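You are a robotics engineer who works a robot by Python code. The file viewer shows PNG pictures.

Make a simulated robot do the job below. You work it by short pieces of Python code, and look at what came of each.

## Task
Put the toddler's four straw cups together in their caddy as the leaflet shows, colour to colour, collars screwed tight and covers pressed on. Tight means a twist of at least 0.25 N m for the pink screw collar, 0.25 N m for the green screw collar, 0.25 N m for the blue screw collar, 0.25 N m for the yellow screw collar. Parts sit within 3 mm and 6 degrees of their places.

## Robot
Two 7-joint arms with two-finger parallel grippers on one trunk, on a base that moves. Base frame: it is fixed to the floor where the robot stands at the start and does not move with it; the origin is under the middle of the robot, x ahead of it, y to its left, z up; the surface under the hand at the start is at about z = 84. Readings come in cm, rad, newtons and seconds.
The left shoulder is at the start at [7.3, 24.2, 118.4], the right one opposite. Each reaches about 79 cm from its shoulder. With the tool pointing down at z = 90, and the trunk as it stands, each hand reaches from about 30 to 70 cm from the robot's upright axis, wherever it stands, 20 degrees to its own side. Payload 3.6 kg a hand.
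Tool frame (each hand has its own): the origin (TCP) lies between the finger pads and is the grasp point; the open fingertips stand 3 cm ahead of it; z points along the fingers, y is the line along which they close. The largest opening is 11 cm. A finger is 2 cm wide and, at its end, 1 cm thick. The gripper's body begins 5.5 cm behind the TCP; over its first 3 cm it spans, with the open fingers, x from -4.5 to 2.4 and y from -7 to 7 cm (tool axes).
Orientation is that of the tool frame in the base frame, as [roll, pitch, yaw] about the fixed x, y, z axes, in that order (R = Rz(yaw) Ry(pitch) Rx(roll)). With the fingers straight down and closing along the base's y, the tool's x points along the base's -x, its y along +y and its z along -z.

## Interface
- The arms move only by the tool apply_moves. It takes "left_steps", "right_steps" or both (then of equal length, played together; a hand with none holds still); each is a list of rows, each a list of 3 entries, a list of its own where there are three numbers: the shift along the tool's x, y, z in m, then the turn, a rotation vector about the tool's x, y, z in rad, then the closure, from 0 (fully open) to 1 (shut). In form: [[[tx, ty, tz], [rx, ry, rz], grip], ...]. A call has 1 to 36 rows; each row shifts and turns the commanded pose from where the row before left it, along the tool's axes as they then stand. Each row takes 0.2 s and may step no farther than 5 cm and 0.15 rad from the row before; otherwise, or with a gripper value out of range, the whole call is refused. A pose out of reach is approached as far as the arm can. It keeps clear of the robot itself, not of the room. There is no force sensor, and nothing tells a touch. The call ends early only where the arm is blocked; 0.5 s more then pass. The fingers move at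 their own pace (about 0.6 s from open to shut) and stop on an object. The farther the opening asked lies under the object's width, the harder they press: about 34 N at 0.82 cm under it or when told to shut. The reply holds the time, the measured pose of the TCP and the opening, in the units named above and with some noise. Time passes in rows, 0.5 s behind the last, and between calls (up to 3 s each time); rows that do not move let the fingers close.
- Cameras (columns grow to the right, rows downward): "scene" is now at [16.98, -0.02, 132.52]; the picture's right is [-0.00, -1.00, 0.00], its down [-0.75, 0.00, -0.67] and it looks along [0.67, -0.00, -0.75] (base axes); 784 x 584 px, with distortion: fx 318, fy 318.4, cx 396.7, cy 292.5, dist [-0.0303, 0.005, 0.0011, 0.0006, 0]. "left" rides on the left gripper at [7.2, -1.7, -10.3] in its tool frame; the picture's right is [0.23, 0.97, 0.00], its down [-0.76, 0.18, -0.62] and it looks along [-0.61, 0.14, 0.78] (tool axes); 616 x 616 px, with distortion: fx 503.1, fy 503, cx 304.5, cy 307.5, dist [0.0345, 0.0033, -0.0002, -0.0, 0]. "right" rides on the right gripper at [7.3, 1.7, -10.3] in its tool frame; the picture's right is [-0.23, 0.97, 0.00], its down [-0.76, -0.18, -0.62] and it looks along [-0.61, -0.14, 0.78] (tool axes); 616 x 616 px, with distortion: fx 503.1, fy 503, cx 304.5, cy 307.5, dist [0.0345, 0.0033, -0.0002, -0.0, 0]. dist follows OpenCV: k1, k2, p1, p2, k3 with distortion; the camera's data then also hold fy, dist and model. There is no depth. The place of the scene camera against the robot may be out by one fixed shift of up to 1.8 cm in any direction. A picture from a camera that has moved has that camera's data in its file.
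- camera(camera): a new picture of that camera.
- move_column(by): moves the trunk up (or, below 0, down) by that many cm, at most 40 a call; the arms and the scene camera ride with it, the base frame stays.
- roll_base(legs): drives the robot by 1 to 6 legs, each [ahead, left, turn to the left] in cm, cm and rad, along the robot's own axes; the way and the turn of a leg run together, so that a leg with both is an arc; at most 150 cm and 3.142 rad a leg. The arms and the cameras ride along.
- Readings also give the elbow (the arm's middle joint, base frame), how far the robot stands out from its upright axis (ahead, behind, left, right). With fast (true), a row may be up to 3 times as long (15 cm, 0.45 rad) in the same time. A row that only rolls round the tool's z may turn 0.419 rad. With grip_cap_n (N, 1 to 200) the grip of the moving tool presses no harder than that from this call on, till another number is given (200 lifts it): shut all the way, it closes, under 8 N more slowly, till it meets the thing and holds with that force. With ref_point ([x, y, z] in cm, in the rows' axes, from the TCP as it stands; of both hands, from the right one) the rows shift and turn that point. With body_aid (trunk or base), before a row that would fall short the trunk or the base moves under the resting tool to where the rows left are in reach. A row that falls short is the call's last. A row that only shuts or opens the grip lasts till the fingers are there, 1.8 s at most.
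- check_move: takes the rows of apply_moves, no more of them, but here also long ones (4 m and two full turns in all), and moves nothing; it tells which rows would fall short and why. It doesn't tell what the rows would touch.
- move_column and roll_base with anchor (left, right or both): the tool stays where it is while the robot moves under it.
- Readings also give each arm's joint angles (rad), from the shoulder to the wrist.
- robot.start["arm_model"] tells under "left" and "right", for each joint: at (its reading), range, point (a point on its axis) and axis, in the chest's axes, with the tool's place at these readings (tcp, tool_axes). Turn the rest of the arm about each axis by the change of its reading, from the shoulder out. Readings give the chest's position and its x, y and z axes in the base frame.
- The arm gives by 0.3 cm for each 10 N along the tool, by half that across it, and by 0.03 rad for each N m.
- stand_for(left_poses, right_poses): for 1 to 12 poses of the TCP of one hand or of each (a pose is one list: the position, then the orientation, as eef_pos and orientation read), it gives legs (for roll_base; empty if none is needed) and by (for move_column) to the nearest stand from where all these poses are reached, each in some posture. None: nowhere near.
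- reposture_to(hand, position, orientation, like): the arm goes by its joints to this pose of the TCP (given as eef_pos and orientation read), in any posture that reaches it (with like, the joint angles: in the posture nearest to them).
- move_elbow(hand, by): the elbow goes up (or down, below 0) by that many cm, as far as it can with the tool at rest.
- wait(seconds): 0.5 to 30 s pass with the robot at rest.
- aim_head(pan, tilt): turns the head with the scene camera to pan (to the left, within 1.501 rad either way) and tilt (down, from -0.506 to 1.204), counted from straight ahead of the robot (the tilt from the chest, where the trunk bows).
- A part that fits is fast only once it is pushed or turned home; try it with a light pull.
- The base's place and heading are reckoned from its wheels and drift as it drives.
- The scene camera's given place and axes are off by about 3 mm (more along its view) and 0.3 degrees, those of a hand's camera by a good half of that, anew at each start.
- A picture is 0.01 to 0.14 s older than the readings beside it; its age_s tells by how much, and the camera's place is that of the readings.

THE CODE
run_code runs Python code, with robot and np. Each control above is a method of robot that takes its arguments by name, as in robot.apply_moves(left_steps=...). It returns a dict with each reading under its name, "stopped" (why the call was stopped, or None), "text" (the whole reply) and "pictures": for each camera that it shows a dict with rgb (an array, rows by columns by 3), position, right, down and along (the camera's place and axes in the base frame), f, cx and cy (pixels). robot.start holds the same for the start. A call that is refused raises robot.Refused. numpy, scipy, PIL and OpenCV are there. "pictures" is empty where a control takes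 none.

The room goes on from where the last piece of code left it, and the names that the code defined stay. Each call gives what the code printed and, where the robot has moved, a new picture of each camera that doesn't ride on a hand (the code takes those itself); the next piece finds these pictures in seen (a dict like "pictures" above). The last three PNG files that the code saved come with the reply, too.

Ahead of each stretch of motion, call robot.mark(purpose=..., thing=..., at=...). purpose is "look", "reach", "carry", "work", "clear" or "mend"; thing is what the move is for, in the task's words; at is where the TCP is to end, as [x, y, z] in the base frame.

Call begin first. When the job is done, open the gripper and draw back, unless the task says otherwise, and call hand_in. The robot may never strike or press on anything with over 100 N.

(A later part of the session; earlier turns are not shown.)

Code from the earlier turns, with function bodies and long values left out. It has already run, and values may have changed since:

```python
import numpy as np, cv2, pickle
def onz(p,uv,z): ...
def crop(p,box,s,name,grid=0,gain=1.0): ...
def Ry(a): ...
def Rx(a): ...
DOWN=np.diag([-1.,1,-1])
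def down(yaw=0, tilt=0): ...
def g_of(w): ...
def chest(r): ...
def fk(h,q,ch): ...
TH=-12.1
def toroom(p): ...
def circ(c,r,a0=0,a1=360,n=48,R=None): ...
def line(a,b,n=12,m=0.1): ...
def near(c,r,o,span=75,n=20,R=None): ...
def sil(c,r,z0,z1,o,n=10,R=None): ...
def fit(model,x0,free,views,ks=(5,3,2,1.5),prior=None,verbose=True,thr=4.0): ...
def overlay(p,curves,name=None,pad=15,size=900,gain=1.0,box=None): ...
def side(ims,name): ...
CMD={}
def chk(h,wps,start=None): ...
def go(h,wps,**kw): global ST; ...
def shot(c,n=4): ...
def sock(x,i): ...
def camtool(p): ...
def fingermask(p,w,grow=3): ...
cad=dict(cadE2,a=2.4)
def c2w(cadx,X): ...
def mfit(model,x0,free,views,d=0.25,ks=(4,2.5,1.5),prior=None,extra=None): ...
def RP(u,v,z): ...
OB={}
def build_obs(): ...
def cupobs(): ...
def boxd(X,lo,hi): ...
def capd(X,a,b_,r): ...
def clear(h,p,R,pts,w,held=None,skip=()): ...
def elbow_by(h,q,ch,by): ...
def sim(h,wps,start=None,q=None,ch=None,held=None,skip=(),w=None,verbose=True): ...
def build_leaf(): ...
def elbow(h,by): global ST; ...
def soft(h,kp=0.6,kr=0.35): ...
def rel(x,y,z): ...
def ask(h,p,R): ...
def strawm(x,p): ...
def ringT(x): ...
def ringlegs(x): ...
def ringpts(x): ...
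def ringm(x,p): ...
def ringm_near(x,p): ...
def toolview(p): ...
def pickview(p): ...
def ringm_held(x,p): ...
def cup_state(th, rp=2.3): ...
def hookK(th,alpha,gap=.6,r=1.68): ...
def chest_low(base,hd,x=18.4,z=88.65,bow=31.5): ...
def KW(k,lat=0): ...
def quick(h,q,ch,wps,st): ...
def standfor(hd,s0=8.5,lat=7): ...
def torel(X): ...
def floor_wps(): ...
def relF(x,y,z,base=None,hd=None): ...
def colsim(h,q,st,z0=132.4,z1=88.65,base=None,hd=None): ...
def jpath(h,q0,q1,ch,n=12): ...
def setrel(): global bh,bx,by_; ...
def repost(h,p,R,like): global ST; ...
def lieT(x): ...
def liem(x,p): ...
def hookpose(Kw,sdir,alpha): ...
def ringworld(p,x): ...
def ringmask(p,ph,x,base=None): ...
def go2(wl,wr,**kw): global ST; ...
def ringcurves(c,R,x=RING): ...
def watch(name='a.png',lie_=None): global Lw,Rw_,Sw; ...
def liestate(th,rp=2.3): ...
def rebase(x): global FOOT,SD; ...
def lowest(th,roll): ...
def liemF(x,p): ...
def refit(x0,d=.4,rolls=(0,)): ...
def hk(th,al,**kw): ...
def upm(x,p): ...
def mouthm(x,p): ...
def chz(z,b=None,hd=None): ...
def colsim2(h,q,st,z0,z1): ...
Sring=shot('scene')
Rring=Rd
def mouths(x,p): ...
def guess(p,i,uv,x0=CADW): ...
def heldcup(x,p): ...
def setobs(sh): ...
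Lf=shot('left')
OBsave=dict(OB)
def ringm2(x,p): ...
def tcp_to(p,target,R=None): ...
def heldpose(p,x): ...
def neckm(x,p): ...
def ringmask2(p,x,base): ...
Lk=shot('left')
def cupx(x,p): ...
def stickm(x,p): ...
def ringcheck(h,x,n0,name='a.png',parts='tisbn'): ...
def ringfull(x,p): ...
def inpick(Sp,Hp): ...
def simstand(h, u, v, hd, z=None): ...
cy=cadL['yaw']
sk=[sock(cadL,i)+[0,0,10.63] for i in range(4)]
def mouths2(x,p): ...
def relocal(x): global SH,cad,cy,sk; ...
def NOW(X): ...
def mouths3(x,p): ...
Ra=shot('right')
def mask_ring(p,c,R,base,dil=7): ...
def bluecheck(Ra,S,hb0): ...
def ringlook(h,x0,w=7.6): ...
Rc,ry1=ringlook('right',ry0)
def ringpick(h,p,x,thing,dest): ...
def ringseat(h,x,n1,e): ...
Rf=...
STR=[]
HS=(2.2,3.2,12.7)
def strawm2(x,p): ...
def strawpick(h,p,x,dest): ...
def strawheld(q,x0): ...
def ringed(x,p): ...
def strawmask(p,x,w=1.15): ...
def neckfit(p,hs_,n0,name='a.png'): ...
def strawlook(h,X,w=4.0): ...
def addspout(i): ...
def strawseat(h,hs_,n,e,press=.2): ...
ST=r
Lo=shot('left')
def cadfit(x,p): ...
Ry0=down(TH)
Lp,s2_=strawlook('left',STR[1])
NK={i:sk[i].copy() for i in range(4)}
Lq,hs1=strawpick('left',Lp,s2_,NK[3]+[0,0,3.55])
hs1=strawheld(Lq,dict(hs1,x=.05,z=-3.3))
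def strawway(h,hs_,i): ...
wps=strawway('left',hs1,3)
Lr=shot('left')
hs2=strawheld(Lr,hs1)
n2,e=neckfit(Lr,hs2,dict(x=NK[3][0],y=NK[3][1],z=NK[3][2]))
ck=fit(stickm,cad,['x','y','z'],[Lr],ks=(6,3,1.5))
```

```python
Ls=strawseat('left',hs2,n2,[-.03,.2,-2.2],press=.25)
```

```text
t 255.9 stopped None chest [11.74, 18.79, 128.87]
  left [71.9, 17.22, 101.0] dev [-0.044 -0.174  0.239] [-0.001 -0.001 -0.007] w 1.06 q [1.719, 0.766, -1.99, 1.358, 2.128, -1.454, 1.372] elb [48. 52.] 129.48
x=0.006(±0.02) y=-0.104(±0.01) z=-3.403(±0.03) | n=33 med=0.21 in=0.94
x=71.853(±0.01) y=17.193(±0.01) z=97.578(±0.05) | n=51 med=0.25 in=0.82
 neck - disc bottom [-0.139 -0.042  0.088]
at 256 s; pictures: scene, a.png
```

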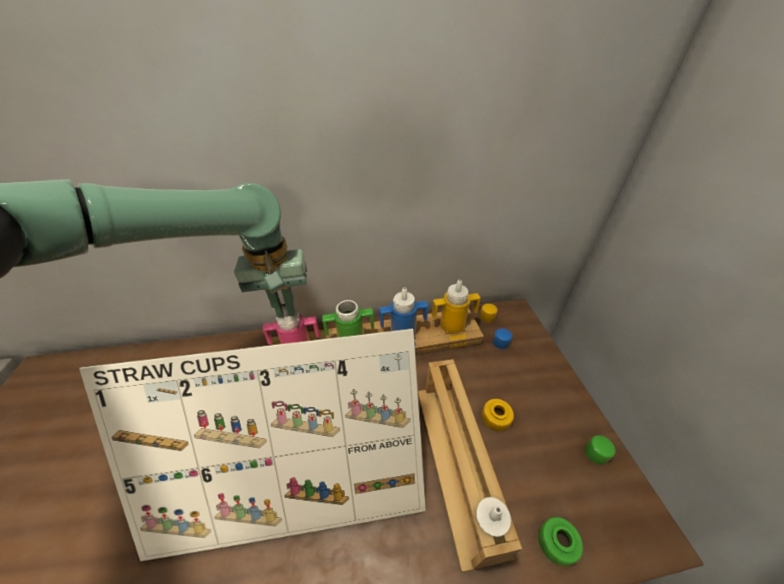

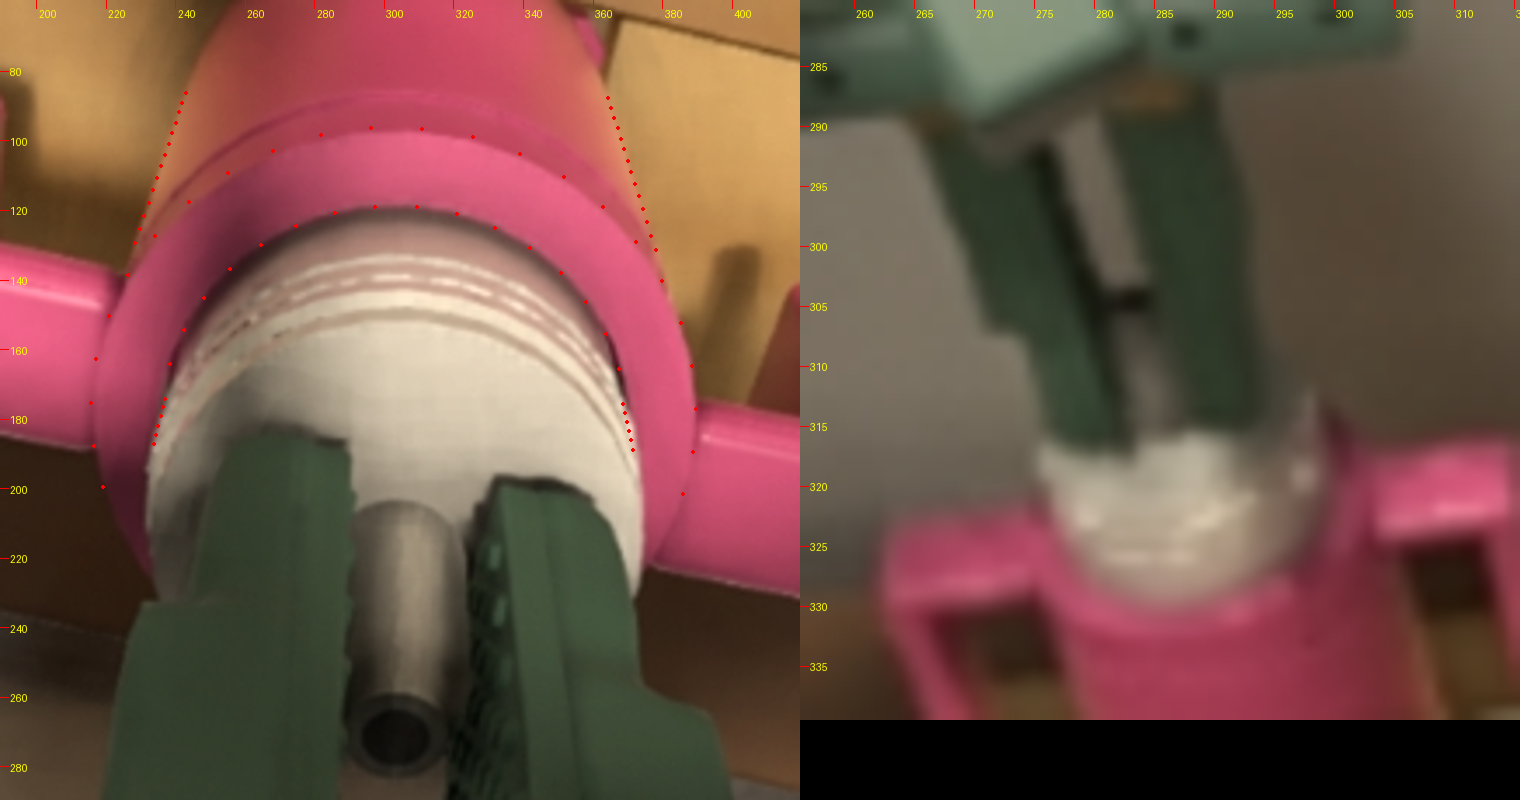

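```python
OB.pop('straw2',None); OBsave.pop('straw2',None)
w1=[dict(g=g_of(3.0),g0=g_of(3.0),d=[0,0,.25],n=2),dict(d=[0,0,4.0],n=2)]
w2=[dict(p=RP(58,22,117.5),g=g_of(4)),dict(p=RP(46,11,118)),dict(p=STR[0]+[2,.5,14],R=down(TH-5)),dict(p=STR[0]+[0,0,8.2])]
sim('left',w1+w2+[dict(p=STR[0]+[0,0,3.35],skip=('straw1','rack')),dict(d=[0,0,11.5])],skip=('cup3',)); r=chk('left',w1+w2+[dict(p=STR[0]+[0,0,3.35]),dict(d=[0,0,11.5])])
addspout(3)
if 'every row' in r['text']:
    robot.mark(purpose="clear",thing="straw",at=[float(v) for v in CMD['left'][0]+[0,0,4.2]]); go('left',w1); Lt=shot('left')
    robot.mark(purpose="reach",thing="straw",at=[float(v) for v in STR[0]+[0,0,3.35]]); go('left',w2); soft('left')
    Lu,s1_=strawlook('left',STR[0]); crop(Lt,(170,40,440,300),2.6,'a.png',20,1.1)
```

```text
[66.7 32.1] 101.0 err 0.0 lim 0.57 q6min 1.45 q [ 1.72  0.77 -1.99  1.36  2.13 -1.45  1.37] elb [48. 52.] 129 
[66.7 32.1] 105.0 err 0.0 lim 0.57 q6min 1.48 q [ 1.8   0.79 -1.99  1.39  2.19 -1.54  1.41] elb [48. 53.] 131 
[58. 22.] 117.5 err 0.0 lim 0.40 q6min 1.56 q [ 2.1   0.63 -1.99  1.63  2.46 -1.71  1.83] elb [47. 49.] 140 
[46. 11.] 118.0 err 0.0 lim 0.36 q6min 1.57 q [ 2.16  0.32 -1.94  1.76  2.5  -1.57  2.15] elb [46. 39.] 143 leaf:fing=4.1
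[29.9  4.9] 108.9 err 0.0 lim 0.33 q6min 1.28 q [ 2.07 -0.07 -1.93  1.91  2.24 -1.28  2.47] elb [43. 27.] 141 leaf:fing=4.1
[28.  4.] 103.1 err 0.0 lim 0.22 q6min 1.19 q [ 1.96 -0.18 -2.02  1.87  2.08 -1.19  2.54] elb [42. 24.] 137 straw1:fing=2.6 rack:fing=5.9
[28.  4.] 98.2 err 0.0 lim 0.18 q6min 1.13 q [ 1.85 -0.22 -2.11  1.82  1.95 -1.13  2.55] elb [42. 23.] 134 
[28.  4.] 109.8 err 0.0 lim 0.20 q6min 1.14 q [ 2.09 -0.12 -1.9   1.9   2.27 -1.29  2.51] elb [42. 26.] 141 
26 rows: every row is in reach
t 257.2 stopped None chest [11.79, 18.86, 128.92]
  left [72.07, 17.36, 104.98] dev [ 0.126 -0.034 -0.031] [-0.001 -0.001 -0.007] w 2.98 q [1.81, 0.782, -2.007, 1.391, 2.197, -1.525, 1.401] elb [48. 53.] 131.79
t 261.2 stopped None chest [11.76, 18.87, 128.93]
  left [28.16, -1.98, 103.0] dev [-0.081 -0.05  -0.1  ] [-0.002  0.001 -0.   ] w 3.98 q [1.969, -0.19, -2.032, 1.871, 2.08, -1.162, 2.534] elb [42. 24.] 137.04
x=28.159(±0.01) y=-1.919(±0.00) z=94.963(±0.03) | n=83 med=0.17 in=1.00
in tool [ 0.045 -0.131  8.114]
at 261 s; pictures: scene, b.png, a.png
```

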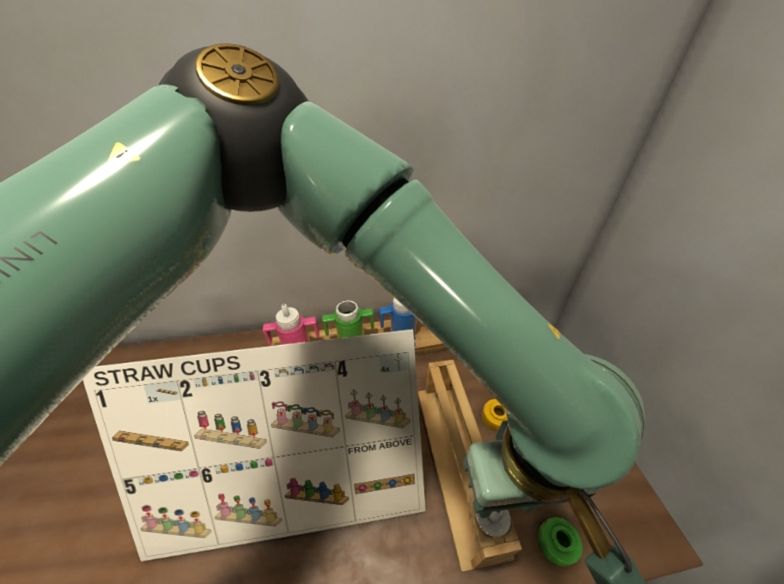

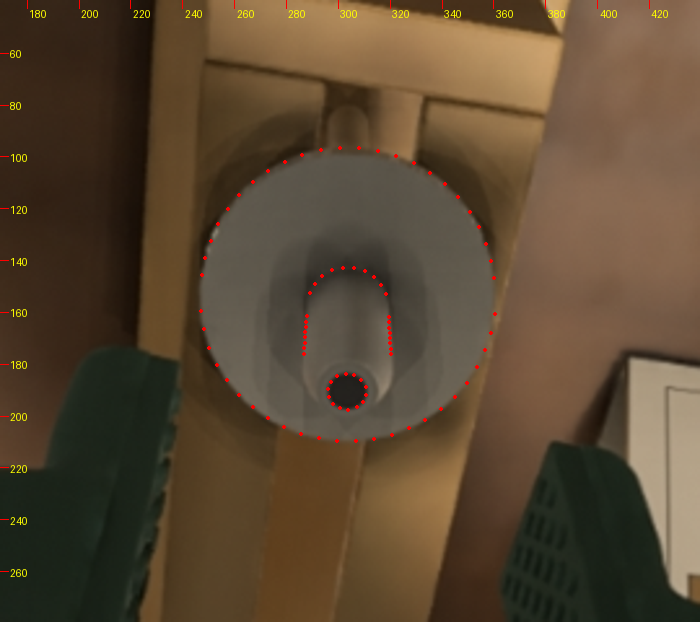

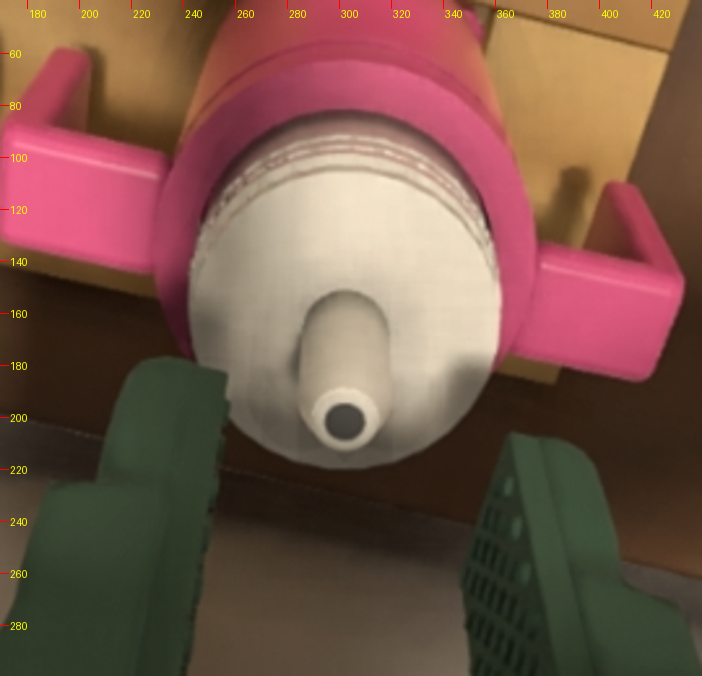

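```python
Lv,hs1=strawpick('left',Lu,s1_,NK[2]+[0,0,3.55]); hs1=strawheld(Lv,dict(hs1,x=0,z=-3.3))
wps=strawway('left',hs1,2); sim('left',wps[:-1],held=HS,skip=('straw1',)); r=chk('left',wps)
if 'every row' in r['text'] and abs(hs1['x'])<.25 and abs(hs1['z']+3.3)<.25:
    go('left',wps); Lw=shot('left'); hs2=strawheld(Lw,hs1)
    n2,e=neckfit(Lw,hs2,dict(x=NK[2][0],y=NK[2][1],z=NK[2][2]))
```

```text
t 262.3 stopped None chest [11.76, 18.85, 128.93]
  left [28.23, -2.01, 98.24] dev [ 0.072 -0.064 -0.036] [0.005 0.001 0.001] w 2.83 q [1.866, -0.236, -2.121, 1.813, 1.967, -1.101, 2.543] elb [42. 23.] 134.16
t 263.8 stopped None chest [11.76, 18.84, 128.93]
  left [28.21, -2.03, 98.19] dev [ 0.052 -0.084 -0.086] [0.005 0.001 0.001] w 1.09 q [1.866, -0.237, -2.122, 1.812, 1.97, -1.103, 2.541] elb [42. 23.] 134.07
t 264.6 stopped None chest [11.76, 18.85, 128.92]
  left [28.22, -2.09, 100.3] dev [ 0.062 -0.144  0.024] [0.005 0.003 0.001] w 1.09 q [1.911, -0.218, -2.084, 1.834, 2.023, -1.127, 2.534] elb [42. 23.] 135.48
x=-0.099(±0.03) y=-0.121(±0.01) z=-3.299(±0.10) | n=22 med=0.15 in=1.00
x=-0.102(±0.01) y=-0.120(±0.01) z=-3.292(±0.02) | n=37 med=0.15 in=1.00
[27.9  4. ] 109.5 err 0.0 lim 0.20 q6min 1.14 q [ 2.1  -0.13 -1.92  1.89  2.27 -1.26  2.49] elb [42. 26.] 141 rack:held=-1.9
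[50.   2.5] 114.5 err 0.0 lim 0.29 q6min 1.28 q [ 1.99  0.05 -1.94  1.29  2.5  -1.61  2.01] elb [45. 31.] 139 rack:held=2.9 leaf:held=5.4
[59.  7.] 114.5 err 0.0 lim 0.36 q6min 1.62 q [ 1.93  0.15 -1.94  1.09  2.5  -1.71  1.79] elb [47. 33.] 137 cup1:held=4.3 spout1:held=5.6
[65.8 16.5] 113.0 err 0.0 lim 0.37 q6min 1.71 q [ 1.89  0.36 -1.95  1.09  2.44 -1.72  1.59] elb [49. 40.] 135 cup2:held=2.9 cup1:held=3.0 spout1:held=3.6
[67.2 19.9] 112.2 err 0.0 lim 0.44 q6min 1.71 q [ 1.88  0.44 -1.95  1.12  2.41 -1.71  1.54] elb [49. 42.] 135 cup2:held=2.1 cup1:held=4.9
[67.2 19.9] 111.5 err 0.0 lim 0.47 q6min 1.69 q [ 1.86  0.44 -1.95  1.12  2.39 -1.69  1.53] elb [49. 42.] 134 cup2:held=1.4
20 rows: every row is in reach
t 269.8 stopped None chest [11.88, 18.79, 128.67]
  left [69.89, 5.26, 103.27] dev [ 0.053 -0.122  0.065] [ 0.005 -0.001 -0.008] w 1.09 q [1.724, 0.428, -1.97, 1.094, 2.258, -1.529, 1.464] elb [50. 41.] 129.74
x=-0.110(±0.01) y=-0.118(±0.01) z=-3.277(±0.02) | n=38 med=0.13 in=0.95
x=69.743(±0.01) y=5.351(±0.01) | n=44 med=0.48 in=0.91
x=69.685(±0.02) y=5.342(±0.01) z=97.695(±0.06) | n=43 med=0.26 in=0.93
x=69.743(±0.01) y=5.406(±0.01) | n=28 med=0.69 in=0.68
 neck - disc bottom [-0.061  0.193 -2.349]
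 neck - disc bottom [-0.119  0.184 -2.168]
 neck - disc bottom [-0.061  0.248 -2.168]
at 270 s; pictures: scene, a.png
```

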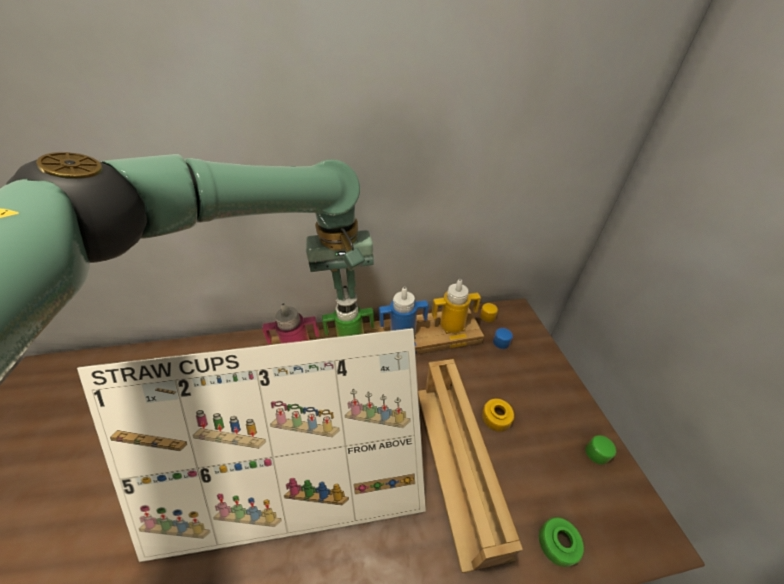

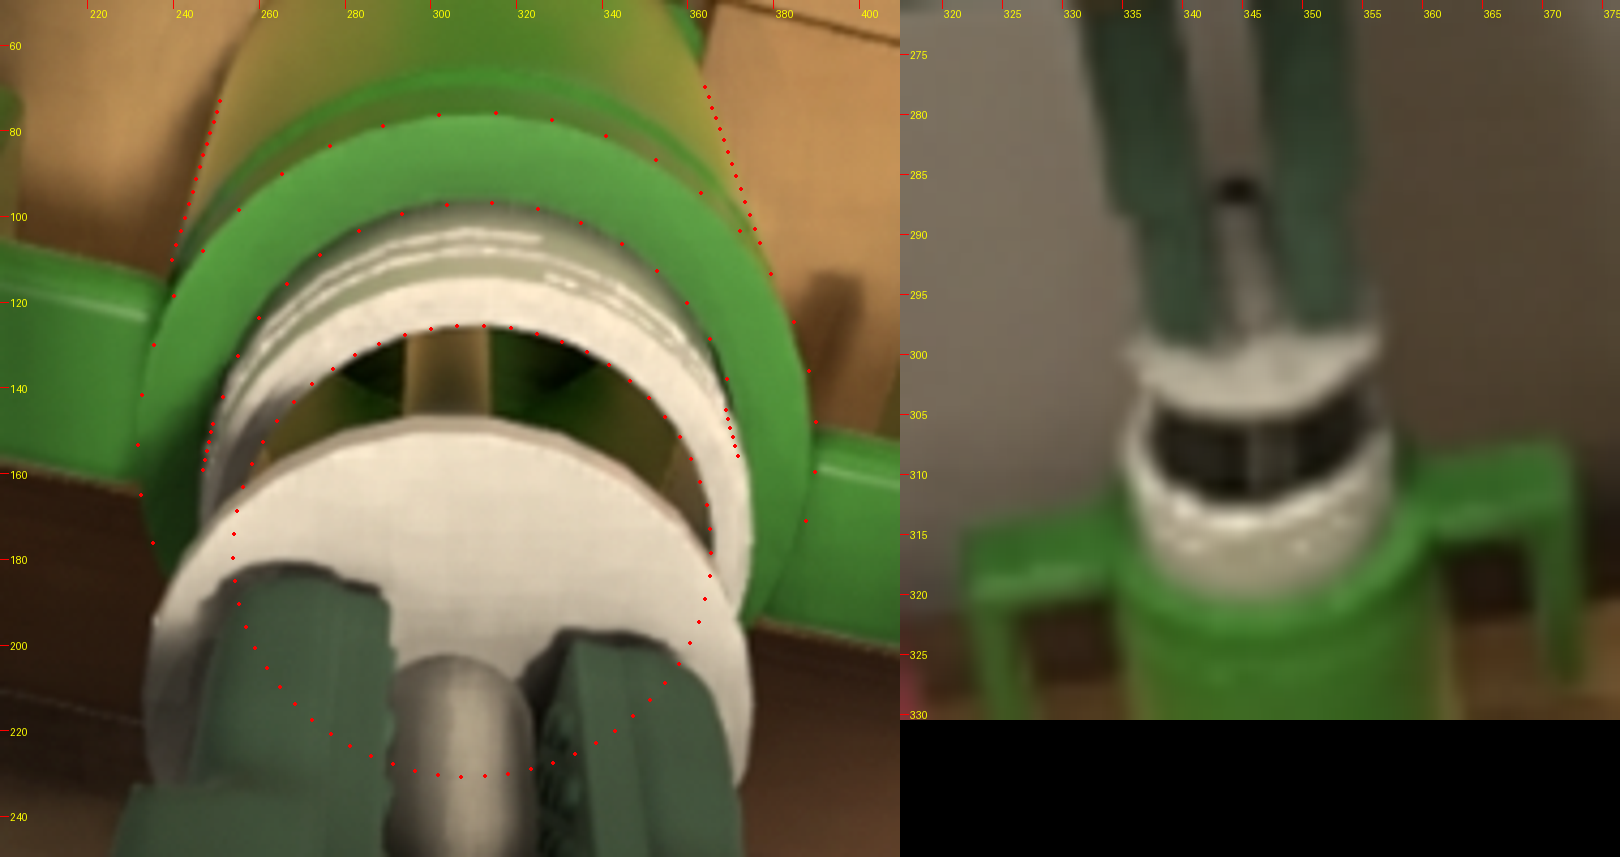

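```python
Lx=strawseat('left',hs2,n2,[-.10,.19,-2.32],press=.25)
```

```text
t 271.1 stopped None chest [11.75, 18.91, 128.66]
  left [69.73, 5.52, 101.03] dev [-0.007 -0.052  0.395] [ 0.003  0.001 -0.008] w 1.09 q [1.679, 0.424, -1.969, 1.079, 2.22, -1.489, 1.445] elb [50. 42.] 128.72
x=-0.038(±0.01) y=-0.099(±0.01) z=-3.383(±0.03) | n=36 med=0.18 in=0.94
x=69.686(±0.02) y=5.409(±0.01) z=97.588(±0.07) | n=50 med=0.46 in=0.72
 neck - disc bottom [-0.036 -0.058  0.161]
at 271 s; pictures: scene, a.png
```

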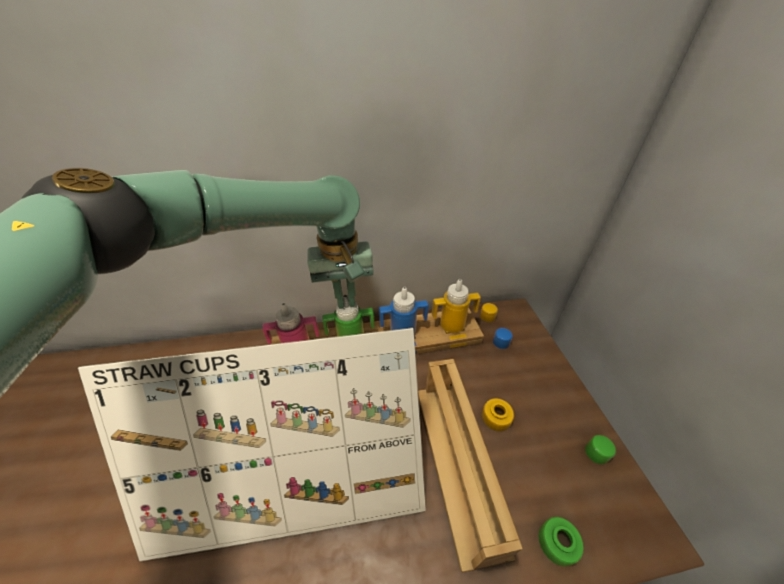

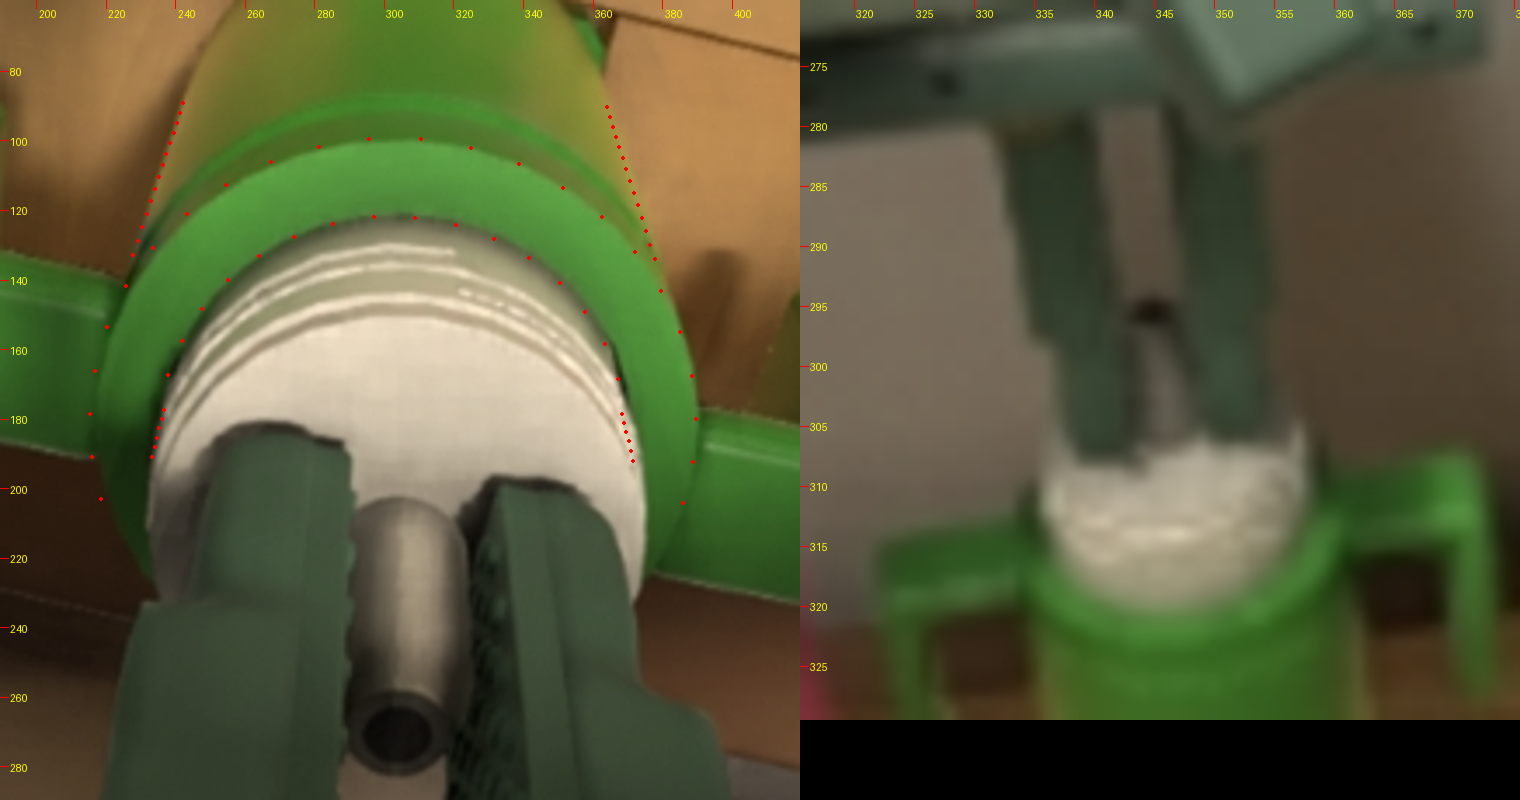

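```python
OB.pop('straw1',None); OBsave.pop('straw1',None); addspout(2)
side([crop(Rf,(350,255,490,390),5,None,10,1.0),crop(Ra,(410,110,530,270),4.2,None,10,1.0),crop(Lo,(240,50,440,215),4.1,None,10,1.6)],'a.png')
side([crop(Rf,(20,60,180,215),4.5,None,10,1.0),crop(Lf,(500,0,616,100),5,None,10,1.5),crop(Lk,(0,120,170,290),4,None,10,1.2)],'b.png')
```

```text
at 271 s; pictures: b.png
```

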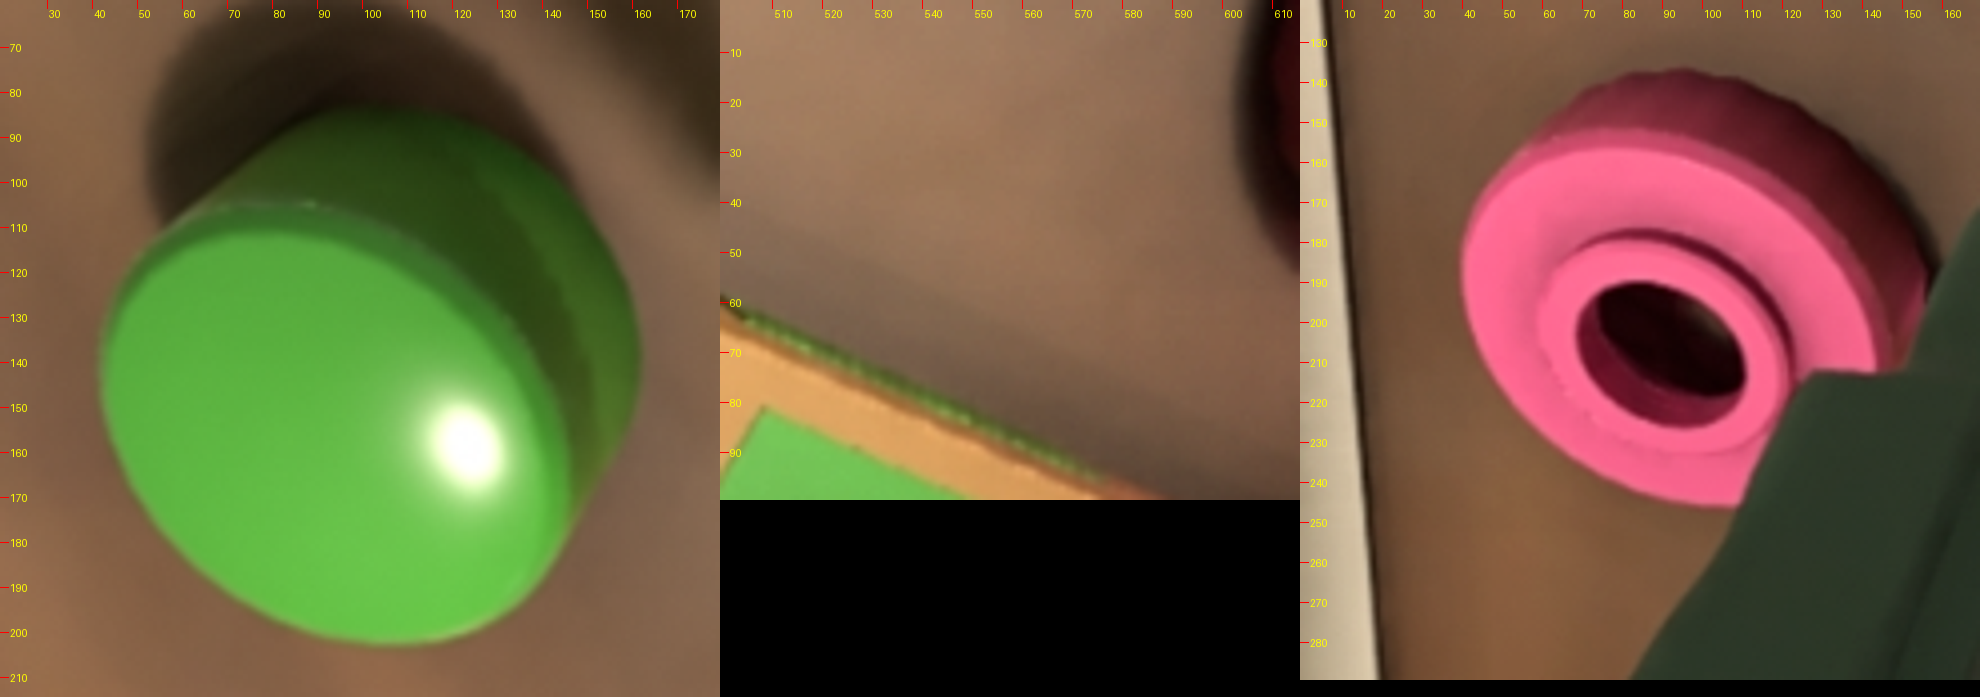

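```python
print(Rf['position'],Ra['position'],Lk['position'],Lo['position'])
# z is the collar's bottom
CM=dict(rc=2.8,hc=2.25,rt=2.6,rbo=1.55,hb=2.9,rbt=1.4,rh=1.0,hcl=2.05)
def colm(x,p):
    o=p['position']; R=Rx(x.get('rx',0))@Ry(x.get('ry',0)); c=np.array([x['x'],x['y'],x['z']]); Z=lambda h:c+R@[0,0,h]; parts=p.get('kparts','btfhos'); out=[]
    if 'b' in parts: out+=[near(Z(0),x['rc'],o,65,16,R)]
    if 't' in parts: out+=[circ(Z(x['hc']),x['rt'],R=R,n=40)]
    if 'h' in parts: out+=[circ(Z(x['hb']),x['rh'],R=R,n=30)]
    if 'o' in parts: out+=[near(Z(x['hc']),x['rbo'],o,60,12,R)]
    if 'u' in parts: out+=[circ(Z(x['hb']),x['rbt'],R=R,n=30)]
    if 's' in parts: out+=sil(c,x['rc'],.2,x['hcl']-.1,o,6,R=R)
    return out
for p_ in (Rf,Ra,Lk,Lo,Rc): p_['mask']=fingermask(p_,{id(Rf):7.5,id(Ra):1.75,id(Lk):5.7,id(Lo):3.5,id(Rc):7.6}[id(p_)])
ims=[]
for p_,uv in ((Rf,(423,348)),(Ra,(476,181)),(Lk,(90,208)),(Lo,(286,102))):
    X=onz(p_,uv,87.1); x0=dict(CM,x=X[0],y=X[1],z=84.2); ims.append(overlay(p_,colm(x0,dict(p_,kparts='bthous')),size=480,gain=1.3))
side(ims,'a.png')
```

```text
[ 19.625 -30.855 106.247] [ 63.034 -23.328 104.081] [ 71.316  24.74  111.302] [ 47.553   8.748 129.332]
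at 271 s; pictures: a.png
```

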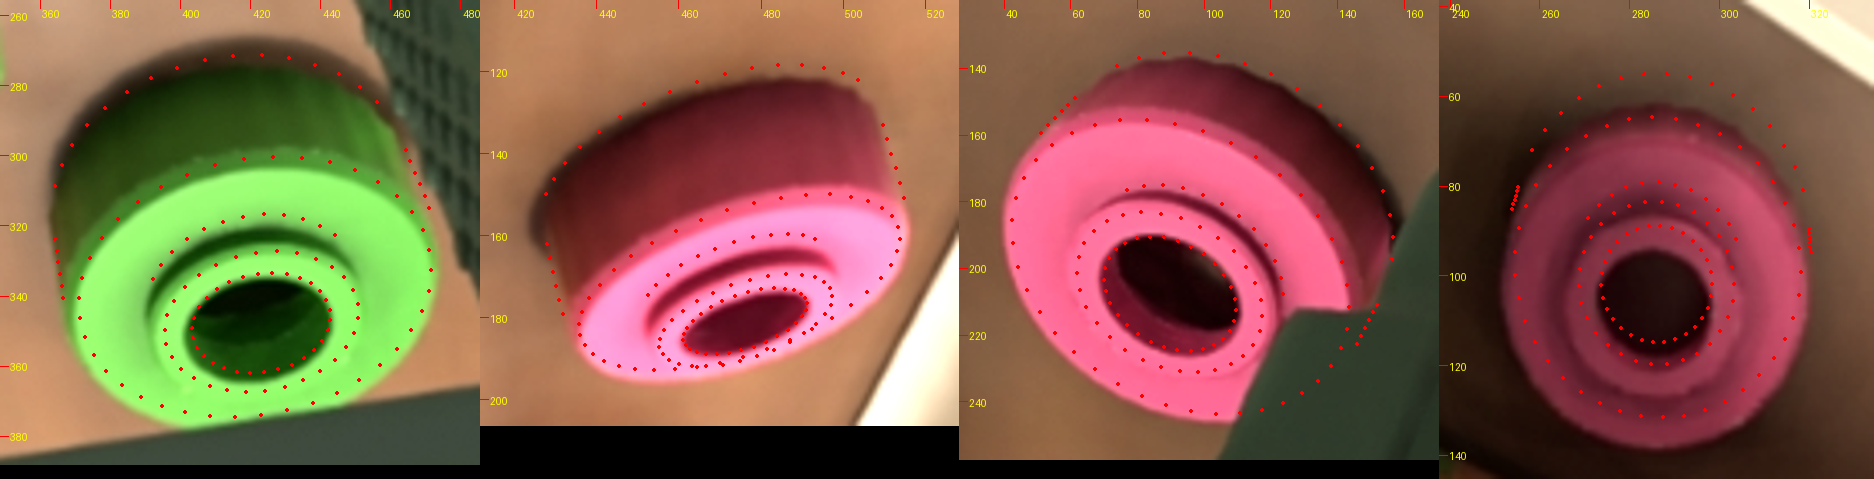

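```python
ims=[]; out=[]
for p_,uv in ((Rf,(423,349.5)),(Ra,(476,182.5)),(Lk,(90,209)),(Lo,(286,106.5))):
    X=onz(p_,uv,87.05); x0=dict(CM,x=X[0],y=X[1],z=84.2,hc=2.4,hb=2.85,rt=2.63,rh=1.03); p_['kparts']='bthos'
    x=mfit(colm,x0,['x','y','rc','hc','rt','hb','rh','rbo'],[p_],d=.07,ks=(3,2,1.5),prior=dict(hc=.2,hb=.2,rbo=.1)); out.append(x)
    ims.append(overlay(p_,colm(x,dict(p_,kparts='bthous')),size=480,gain=1.3))
side(ims,'a.png')
def covm(x,p):
    o=p['position']; R=Rx(x.get('rx',0))@Ry(x.get('ry',0)); c=np.array([x['x'],x['y'],x['z']]); Z=lambda h:c+R@[0,0,h]; parts=p.get('vparts','bts'); out=[]
    if 'b' in parts: out+=[near(Z(0),x['rv'],o,70,16,R)]
    if 't' in parts: out+=[circ(Z(x['hv']),x['rvt'],R=R,n=40)]
    if 's' in parts: out+=sil(c,x['rv'],.2,x['hv']-.4,o,8,R=R)
    return out
ims=[]
for p_,uv in ((Rf,(91,156)),(Ra,(447,250)),(Lo,(400,140))):
    X=onz(p_,uv,87.5); x=mfit(covm,dict(x=X[0],y=X[1],z=84.2,rv=1.95,rvt=1.75,hv=3.3),['x','y','rv','rvt','hv'],[p_],d=.15,ks=(5,3,1.5),prior=dict(hv=.3)); ims.append(overlay(p_,covm(x,p_),size=480,gain=1.3))
side(ims,'b.png')
```

```text
x=22.971(±0.01) y=-12.323(±0.03) rc=2.799(±0.02) hc=2.370(±0.03) rt=2.647(±0.01) hb=2.879(±0.03) rh=1.064(±0.01) rbo=1.589(±0.01) | n=82 med=0.07 in=1.00
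x=60.851(±0.01) y=10.760(±0.04) rc=2.740(±0.02) hc=2.341(±0.02) rt=2.644(±0.01) hb=2.834(±0.02) rh=1.019(±0.01) rbo=1.536(±0.02) | n=108 med=0.11 in=0.95
x=60.622(±0.02) y=11.281(±0.02) rc=2.799(±0.02) hc=2.304(±0.04) rt=2.650(±0.01) hb=2.809(±0.04) rh=1.075(±0.01) rbo=1.585(±0.01) | n=75 med=0.07 in=0.96
x=60.614(±0.03) y=10.965(±0.01) rc=2.807(±0.02) hc=2.407(±0.09) rt=2.673(±0.01) hb=2.827(±0.09) rh=1.067(±0.01) rbo=1.509(±0.02) | n=108 med=0.17 in=0.94
x=30.522(±0.01) y=-28.184(±0.01) rv=1.962(±0.01) rvt=1.799(±0.01) hv=3.115(±0.03) | n=69 med=0.17 in=0.97
x=63.960(±0.01) y=22.115(±0.05) rv=1.856(±0.02) rvt=1.835(±0.02) hv=3.072(±0.02) | n=64 med=0.16 in=0.97
x=62.832(±0.13) y=20.305(±0.10) rv=4.768(±0.12) rvt=-0.371(±0.01) hv=3.146(±0.36) | n=29 med=0.13 in=0.97
at 271 s; pictures: a.png, b.png
```

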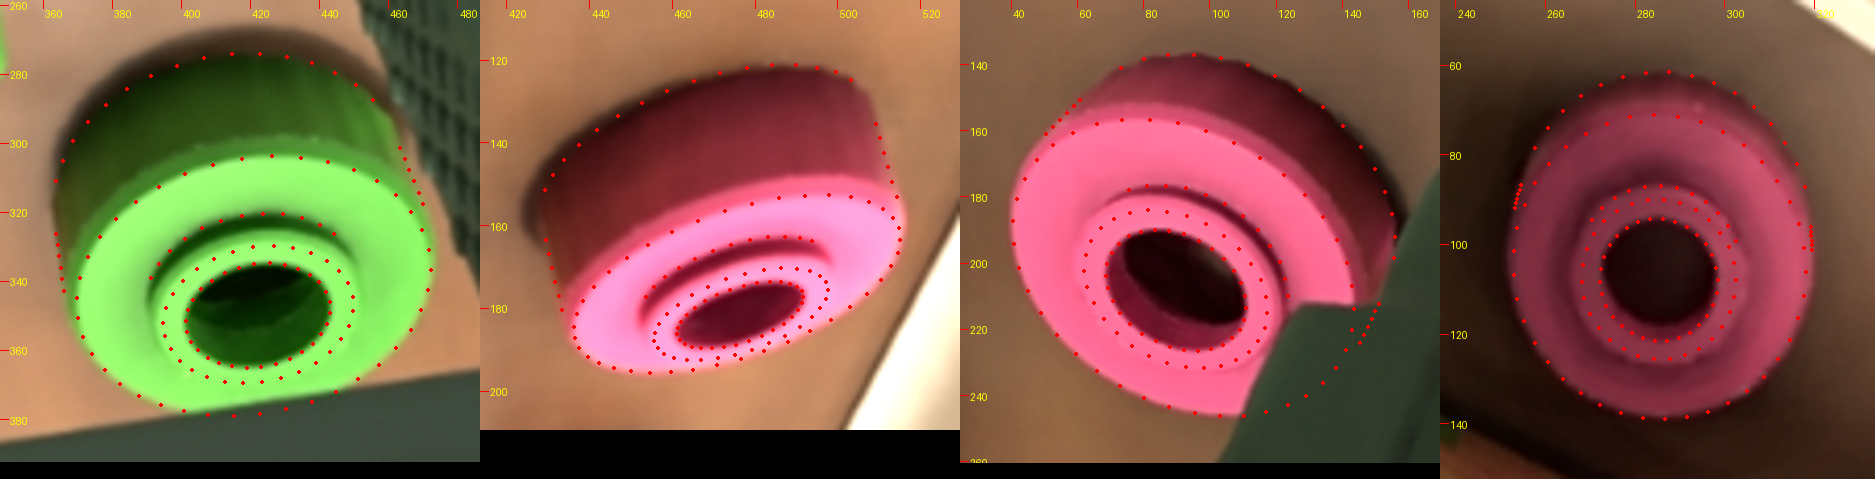

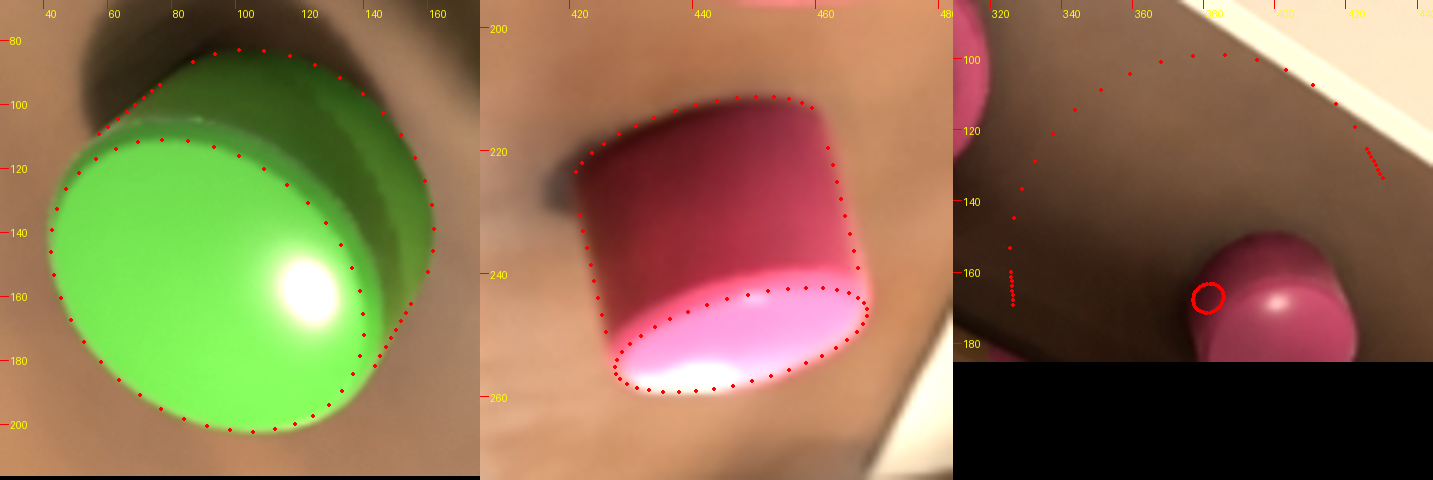

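```python
CM=dict(rc=2.8,hc=2.35,rt=2.65,rbo=1.59,hb=2.85,rbt=1.5,rh=1.065,hcl=2.2); VM=dict(rv=1.95,rvt=1.8,hv=3.1)
pcol=np.array([60.614,10.965,84.2]); S=shot('scene'); X=onz(S,(563,539),87.05); gc=mfit(colm,dict(CM,x=X[0],y=X[1],z=84.2),['x','y'],[dict(S,kparts='th')],d=.2,ks=(3,2,1.2)); gcol=np.array([gc['x'],gc['y'],84.2]); print(toroom(pcol),toroom(gcol))
HC=(2.85,.6,3.5)
for yw in (-45,0,30,60,80):
    print('pink, yaw',yw)
    sim('left',[dict(d=[0,0,4.2],skip=('spout2','cup2')),dict(p=pcol+[2,0,19],R=down(TH+yw),g=g_of(7.4),skip=()),dict(p=pcol+[0,0,8.5]),dict(p=pcol+[0,0,3.5],skip=('pcol',))])
print('green')
sim('left',[dict(d=[0,0,4.2],skip=('spout2','cup2')),dict(p=RP(52,0,108),R=down(TH),g=g_of(7.4),skip=()),dict(p=gcol+[0,0,18]),dict(p=gcol+[0,0,3.5],skip=('gcol',))]);
print('turn')
sim('left',[dict(d=[0,0,6]),dict(p=NK[3]+[0,0,8],R=down(TH+40)),dict(p=NK[3]+[0,0,2],R=down(TH+80),skip=('spout3','cup3')),dict(R=down(TH)),dict(R=down(TH-70)),dict(R=down(TH-125))],w=5.6);
```

```text
x=22.819(±0.02) y=-12.316(±0.02) | n=70 med=0.18 in=0.97
[56.969 23.427] [24.894 -7.259]
pink, yaw -45
[67.  20.1] 104.8 err 0.0 lim 0.59 q6min 1.50 q [ 1.75  0.44 -1.96  1.12  2.28 -1.56  1.49] elb [49. 42.] 131 
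[58.9 23.8] 103.2 err 0.0 lim 0.61 q6min 1.54 q [ 1.73  0.69 -1.9   1.64  2.08 -1.54  0.97] elb [49. 50.] 130 spout2:fing=1.0 leaf:cam=2.8 cup2:fing=3.7
[57.  23.4] 92.7 err 0.0 lim 0.63 q6min 1.34 q [ 1.52  0.64 -1.94  1.58  1.83 -1.34  0.95] elb [49. 48.] 124 leaf:cam=0.7 cup2:body=2.5 pcol:fing=2.9
[57.  23.4] 87.7 err 0.0 lim 0.62 q6min 1.25 q [ 1.41  0.59 -1.94  1.47  1.75 -1.25  0.9 ] elb [48. 47.] 121 leaf:fore=1.0 cup2:body=2.3 cup3:body=2.9
pink, yaw 0
[67.  20.1] 104.8 err 0.0 lim 0.59 q6min 1.50 q [ 1.75  0.44 -1.96  1.12  2.28 -1.56  1.49] elb [49. 42.] 131 
[58.9 23.8] 103.2 err 0.0 lim 0.53 q6min 1.43 q [ 1.83  0.66 -2.04  1.64  2.11 -1.43  1.7 ] elb [49. 49.] 132 spout2:fing=1.0 leaf:cam=2.2 cup2:fing=3.6
[57.  23.4] 92.7 err 0.0 lim 0.49 q6min 1.23 q [ 1.61  0.6  -2.08  1.58  1.87 -1.23  1.71] elb [49. 47.] 126 leaf:cam=-0.2 cup3:body=2.6 cup2:body=2.8
[57.  23.4] 87.7 err 0.0 lim 0.49 q6min 1.14 q [ 1.49  0.56 -2.08  1.47  1.8  -1.14  1.66] elb [49. 46.] 123 leaf:cam=0.2 cup2:wrist=2.4 cup3:body=2.5
pink, yaw 30
[67.  20.1] 104.8 err 0.0 lim 0.59 q6min 1.50 q [ 1.75  0.44 -1.96  1.12  2.28 -1.56  1.49] elb [49. 42.] 131 
[58.9 23.8] 103.2 err 0.0 lim 0.43 q6min 1.36 q [ 1.89  0.63 -2.14  1.64  2.14 -1.36  2.19] elb [49. 48.] 134 spout2:fing=0.9 cup2:fing=3.3 leaf:cam=3.7
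[57.  23.4] 92.7 err 0.0 lim 0.39 q6min 1.15 q [ 1.67  0.57 -2.17  1.58  1.91 -1.15  2.21] elb [49. 46.] 128 cup2:body=0.8 spout2:body=1.6 leaf:cam=1.8
[57.  23.4] 87.7 err 0.0 lim 0.39 q6min 1.07 q [ 1.55  0.52 -2.18  1.47  1.84 -1.07  2.16] elb [49. 45.] 124 cup2:body=0.0 leaf:cam=1.6 spout2:body=2.1
pink, yaw 60
[67.  20.1] 104.8 err 0.0 lim 0.59 q6min 1.50 q [ 1.75  0.44 -1.96  1.12  2.28 -1.56  1.49] elb [49. 42.] 131 
[58.9 23.8] 103.2 err 0.0 lim 0.33 q6min 1.27 q [ 1.95  0.6  -2.24  1.64  2.18 -1.27  2.67] elb [48. 48.] 135 spout2:fing=0.8 cup2:fing=3.1 leaf:body=3.6
[57.  23.4] 92.7 err 0.0 lim 0.29 q6min 1.06 q [ 1.73  0.53 -2.28  1.58  1.95 -1.06  2.7 ] elb [49. 45.] 129 cup2:body=1.0 spout2:body=2.6 leaf:body=2.8
[57.  23.4] 87.7 err 0.0 lim 0.28 q6min 0.99 q [ 1.61  0.49 -2.28  1.47  1.89 -0.99  2.66] elb [49. 44.] 126 cup2:body=0.7 leaf:fore=2.2 spout2:body=3.0
pink, yaw 80
[67.  20.1] 104.8 err 0.0 lim 0.59 q6min 1.50 q [ 1.75  0.44 -1.96  1.12  2.28 -1.56  1.49] elb [49. 42.] 131 
[58.9 23.8] 103.2 err 0.0 lim 0.02 q6min 1.21 q [ 2.    0.57 -2.31  1.64  2.21 -1.21  2.98] elb [48. 47.] 136 spout2:fing=0.7 cup2:fing=3.1 leaf:body=3.7
[57.  23.4] 92.7 err 0.0 lim 0.00 q6min 0.97 q [ 1.79  0.48 -2.38  1.58  2.   -0.97  3.  ] elb [49. 44.] 131 cup2:body=1.1 spout2:body=2.5 cup3:body=2.8
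[57.  23.4] 87.7 err 0.0 lim 0.00 q6min 0.90 q [ 1.66  0.44 -2.39  1.47  1.94 -0.9   2.97] elb [50. 43.] 127 cup2:body=0.7 leaf:fore=2.4 cup3:body=2.6
green
[67.  20.1] 104.8 err 0.0 lim 0.59 q6min 1.50 q [ 1.75  0.44 -1.96  1.12  2.28 -1.56  1.49] elb [49. 42.] 131 
[52.  0.] 108.0 err 0.0 lim 0.35 q6min 1.54 q [ 1.82 -0.05 -1.95  1.08  2.39 -1.58  1.89] elb [45. 27.] 133 spout2:fing=1.4 leaf:body=4.3 cup2:fing=4.6
[24.9 -7.3] 102.2 err 3.8 lim 0.00 q6min 1.34 q [ 1.74 -0.4  -1.9   1.33  2.18 -1.46  2.55] elb [38. 19.] 130 leaf:body=4.8
[24.9 -7.3] 87.7 err 3.5 lim 0.00 q6min 1.50 q [ 1.11 -0.4  -1.81  1.05  1.63 -1.61  2.46] elb [35. 20.] 114 rack:body=1.4
turn
[67.  20.1] 106.6 err 0.0 lim 0.56 q6min 1.51 q [ 1.78  0.45 -1.96  1.13  2.31 -1.59  1.5 ] elb [49. 42.] 132 cup2:fing=1.7 spout2:fing=1.9 cup3:fing=5.3
[66.7 31.8] 105.5 err 0.0 lim 0.44 q6min 1.47 q [ 1.89  0.75 -2.12  1.39  2.26 -1.47  2.04] elb [48. 52.] 133 spout3:fing=2.2 spout2:fing=2.6 backwall:=5.0
[66.7 31.8] 99.5 err 0.0 lim 0.31 q6min 1.26 q [ 1.83  0.69 -2.25  1.34  2.23 -1.26  2.64] elb [49. 50.] 132 backwall:=4.5
[66.7 31.8] 99.5 err 0.0 lim 0.33 q6min 1.27 q [ 1.71  0.75 -2.02  1.34  2.12 -1.41  1.33] elb [48. 52.] 129 backwall:=4.5 cup2:fing=4.7 spout2:body=5.9
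[66.7 31.8] 99.5 err 0.0 lim 0.56 q6min 1.42 q [ 1.6   0.78 -1.84  1.34  2.06 -1.51  0.16] elb [48. 52.] 127 backwall:=4.5 cup2:fing=4.7 spout2:body=5.4
[66.7 31.8] 99.5 err 0.0 lim 0.73 q6min 1.52 q [ 1.53  0.79 -1.72  1.34  2.02 -1.59 -0.77] elb [48. 53.] 125 backwall:=4.9
at 271 s; pictures: none, as the robot has not moved
```

```python
def boxc(t,R,lo,hi):
    out=[]
    for a in range(3):
        b,c=(a+1)%3,(a+2)%3
        for s1 in (lo,hi):
            for s2 in (lo,hi):
                P=np.zeros(3); Q=np.zeros(3); P[a]=lo[a]; Q[a]=hi[a]; P[b]=Q[b]=s1[b]; P[c]=Q[c]=s2[c]; out.append(line(t+R@P,t+R@Q,14,0))
    return out
def handcurves(t,R,sg):
    out=boxc(t,R,[-2.4,-7,-10.5],[2.4,7,-5.5])+boxc(t,R,[-4.8,-2.6,-11.5],[-2.4,2.6,-7])
    out+=[circ(t+R@[0,0,z],3.5,R=R,n=30) for z in (-11.5,-14)]
    return out
t,R=camtool(Rring); cc=t+R@[7.9,1.9,-11.2]
def ball(c,r,p):
    d=c-p['position']; d/=np.linalg.norm(d); a=np.cross(d,[0,0,1]); a/=np.linalg.norm(a); return circ(c,r,R=np.c_[a,np.cross(d,a),d],n=30)
a_=overlay(Sring,handcurves(t,R,1)+[ball(cc,2.6,Sring)],size=900,box=(350,0,600,130),gain=1.4)
t,R=camtool(Lx); pts=fk('left',np.array(ST['left_joint angles']),chest(ST))[2]
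b_=overlay(S,handcurves(t,R,-1)+[ball(t+R@[7.9,-1.9,-11.2],2.6,S),ball(pts[5],4.6,S),ball(pts[3],6.7,S),ball((pts[3]+pts[5])/2,4.6,S),ball(.25*pts[3]+.75*pts[5],4.6,S)],size=1000,box=(20,140,400,320),gain=1.4)
side([a_,b_],'a.png'); print(np.linalg.norm(pts[5]-t),np.linalg.norm(pts[5]-pts[3]))
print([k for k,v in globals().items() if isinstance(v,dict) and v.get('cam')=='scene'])
```

```text
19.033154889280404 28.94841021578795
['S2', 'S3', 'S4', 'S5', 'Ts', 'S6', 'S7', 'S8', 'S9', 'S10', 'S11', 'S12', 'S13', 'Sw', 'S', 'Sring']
at 271 s; pictures: a.png
```

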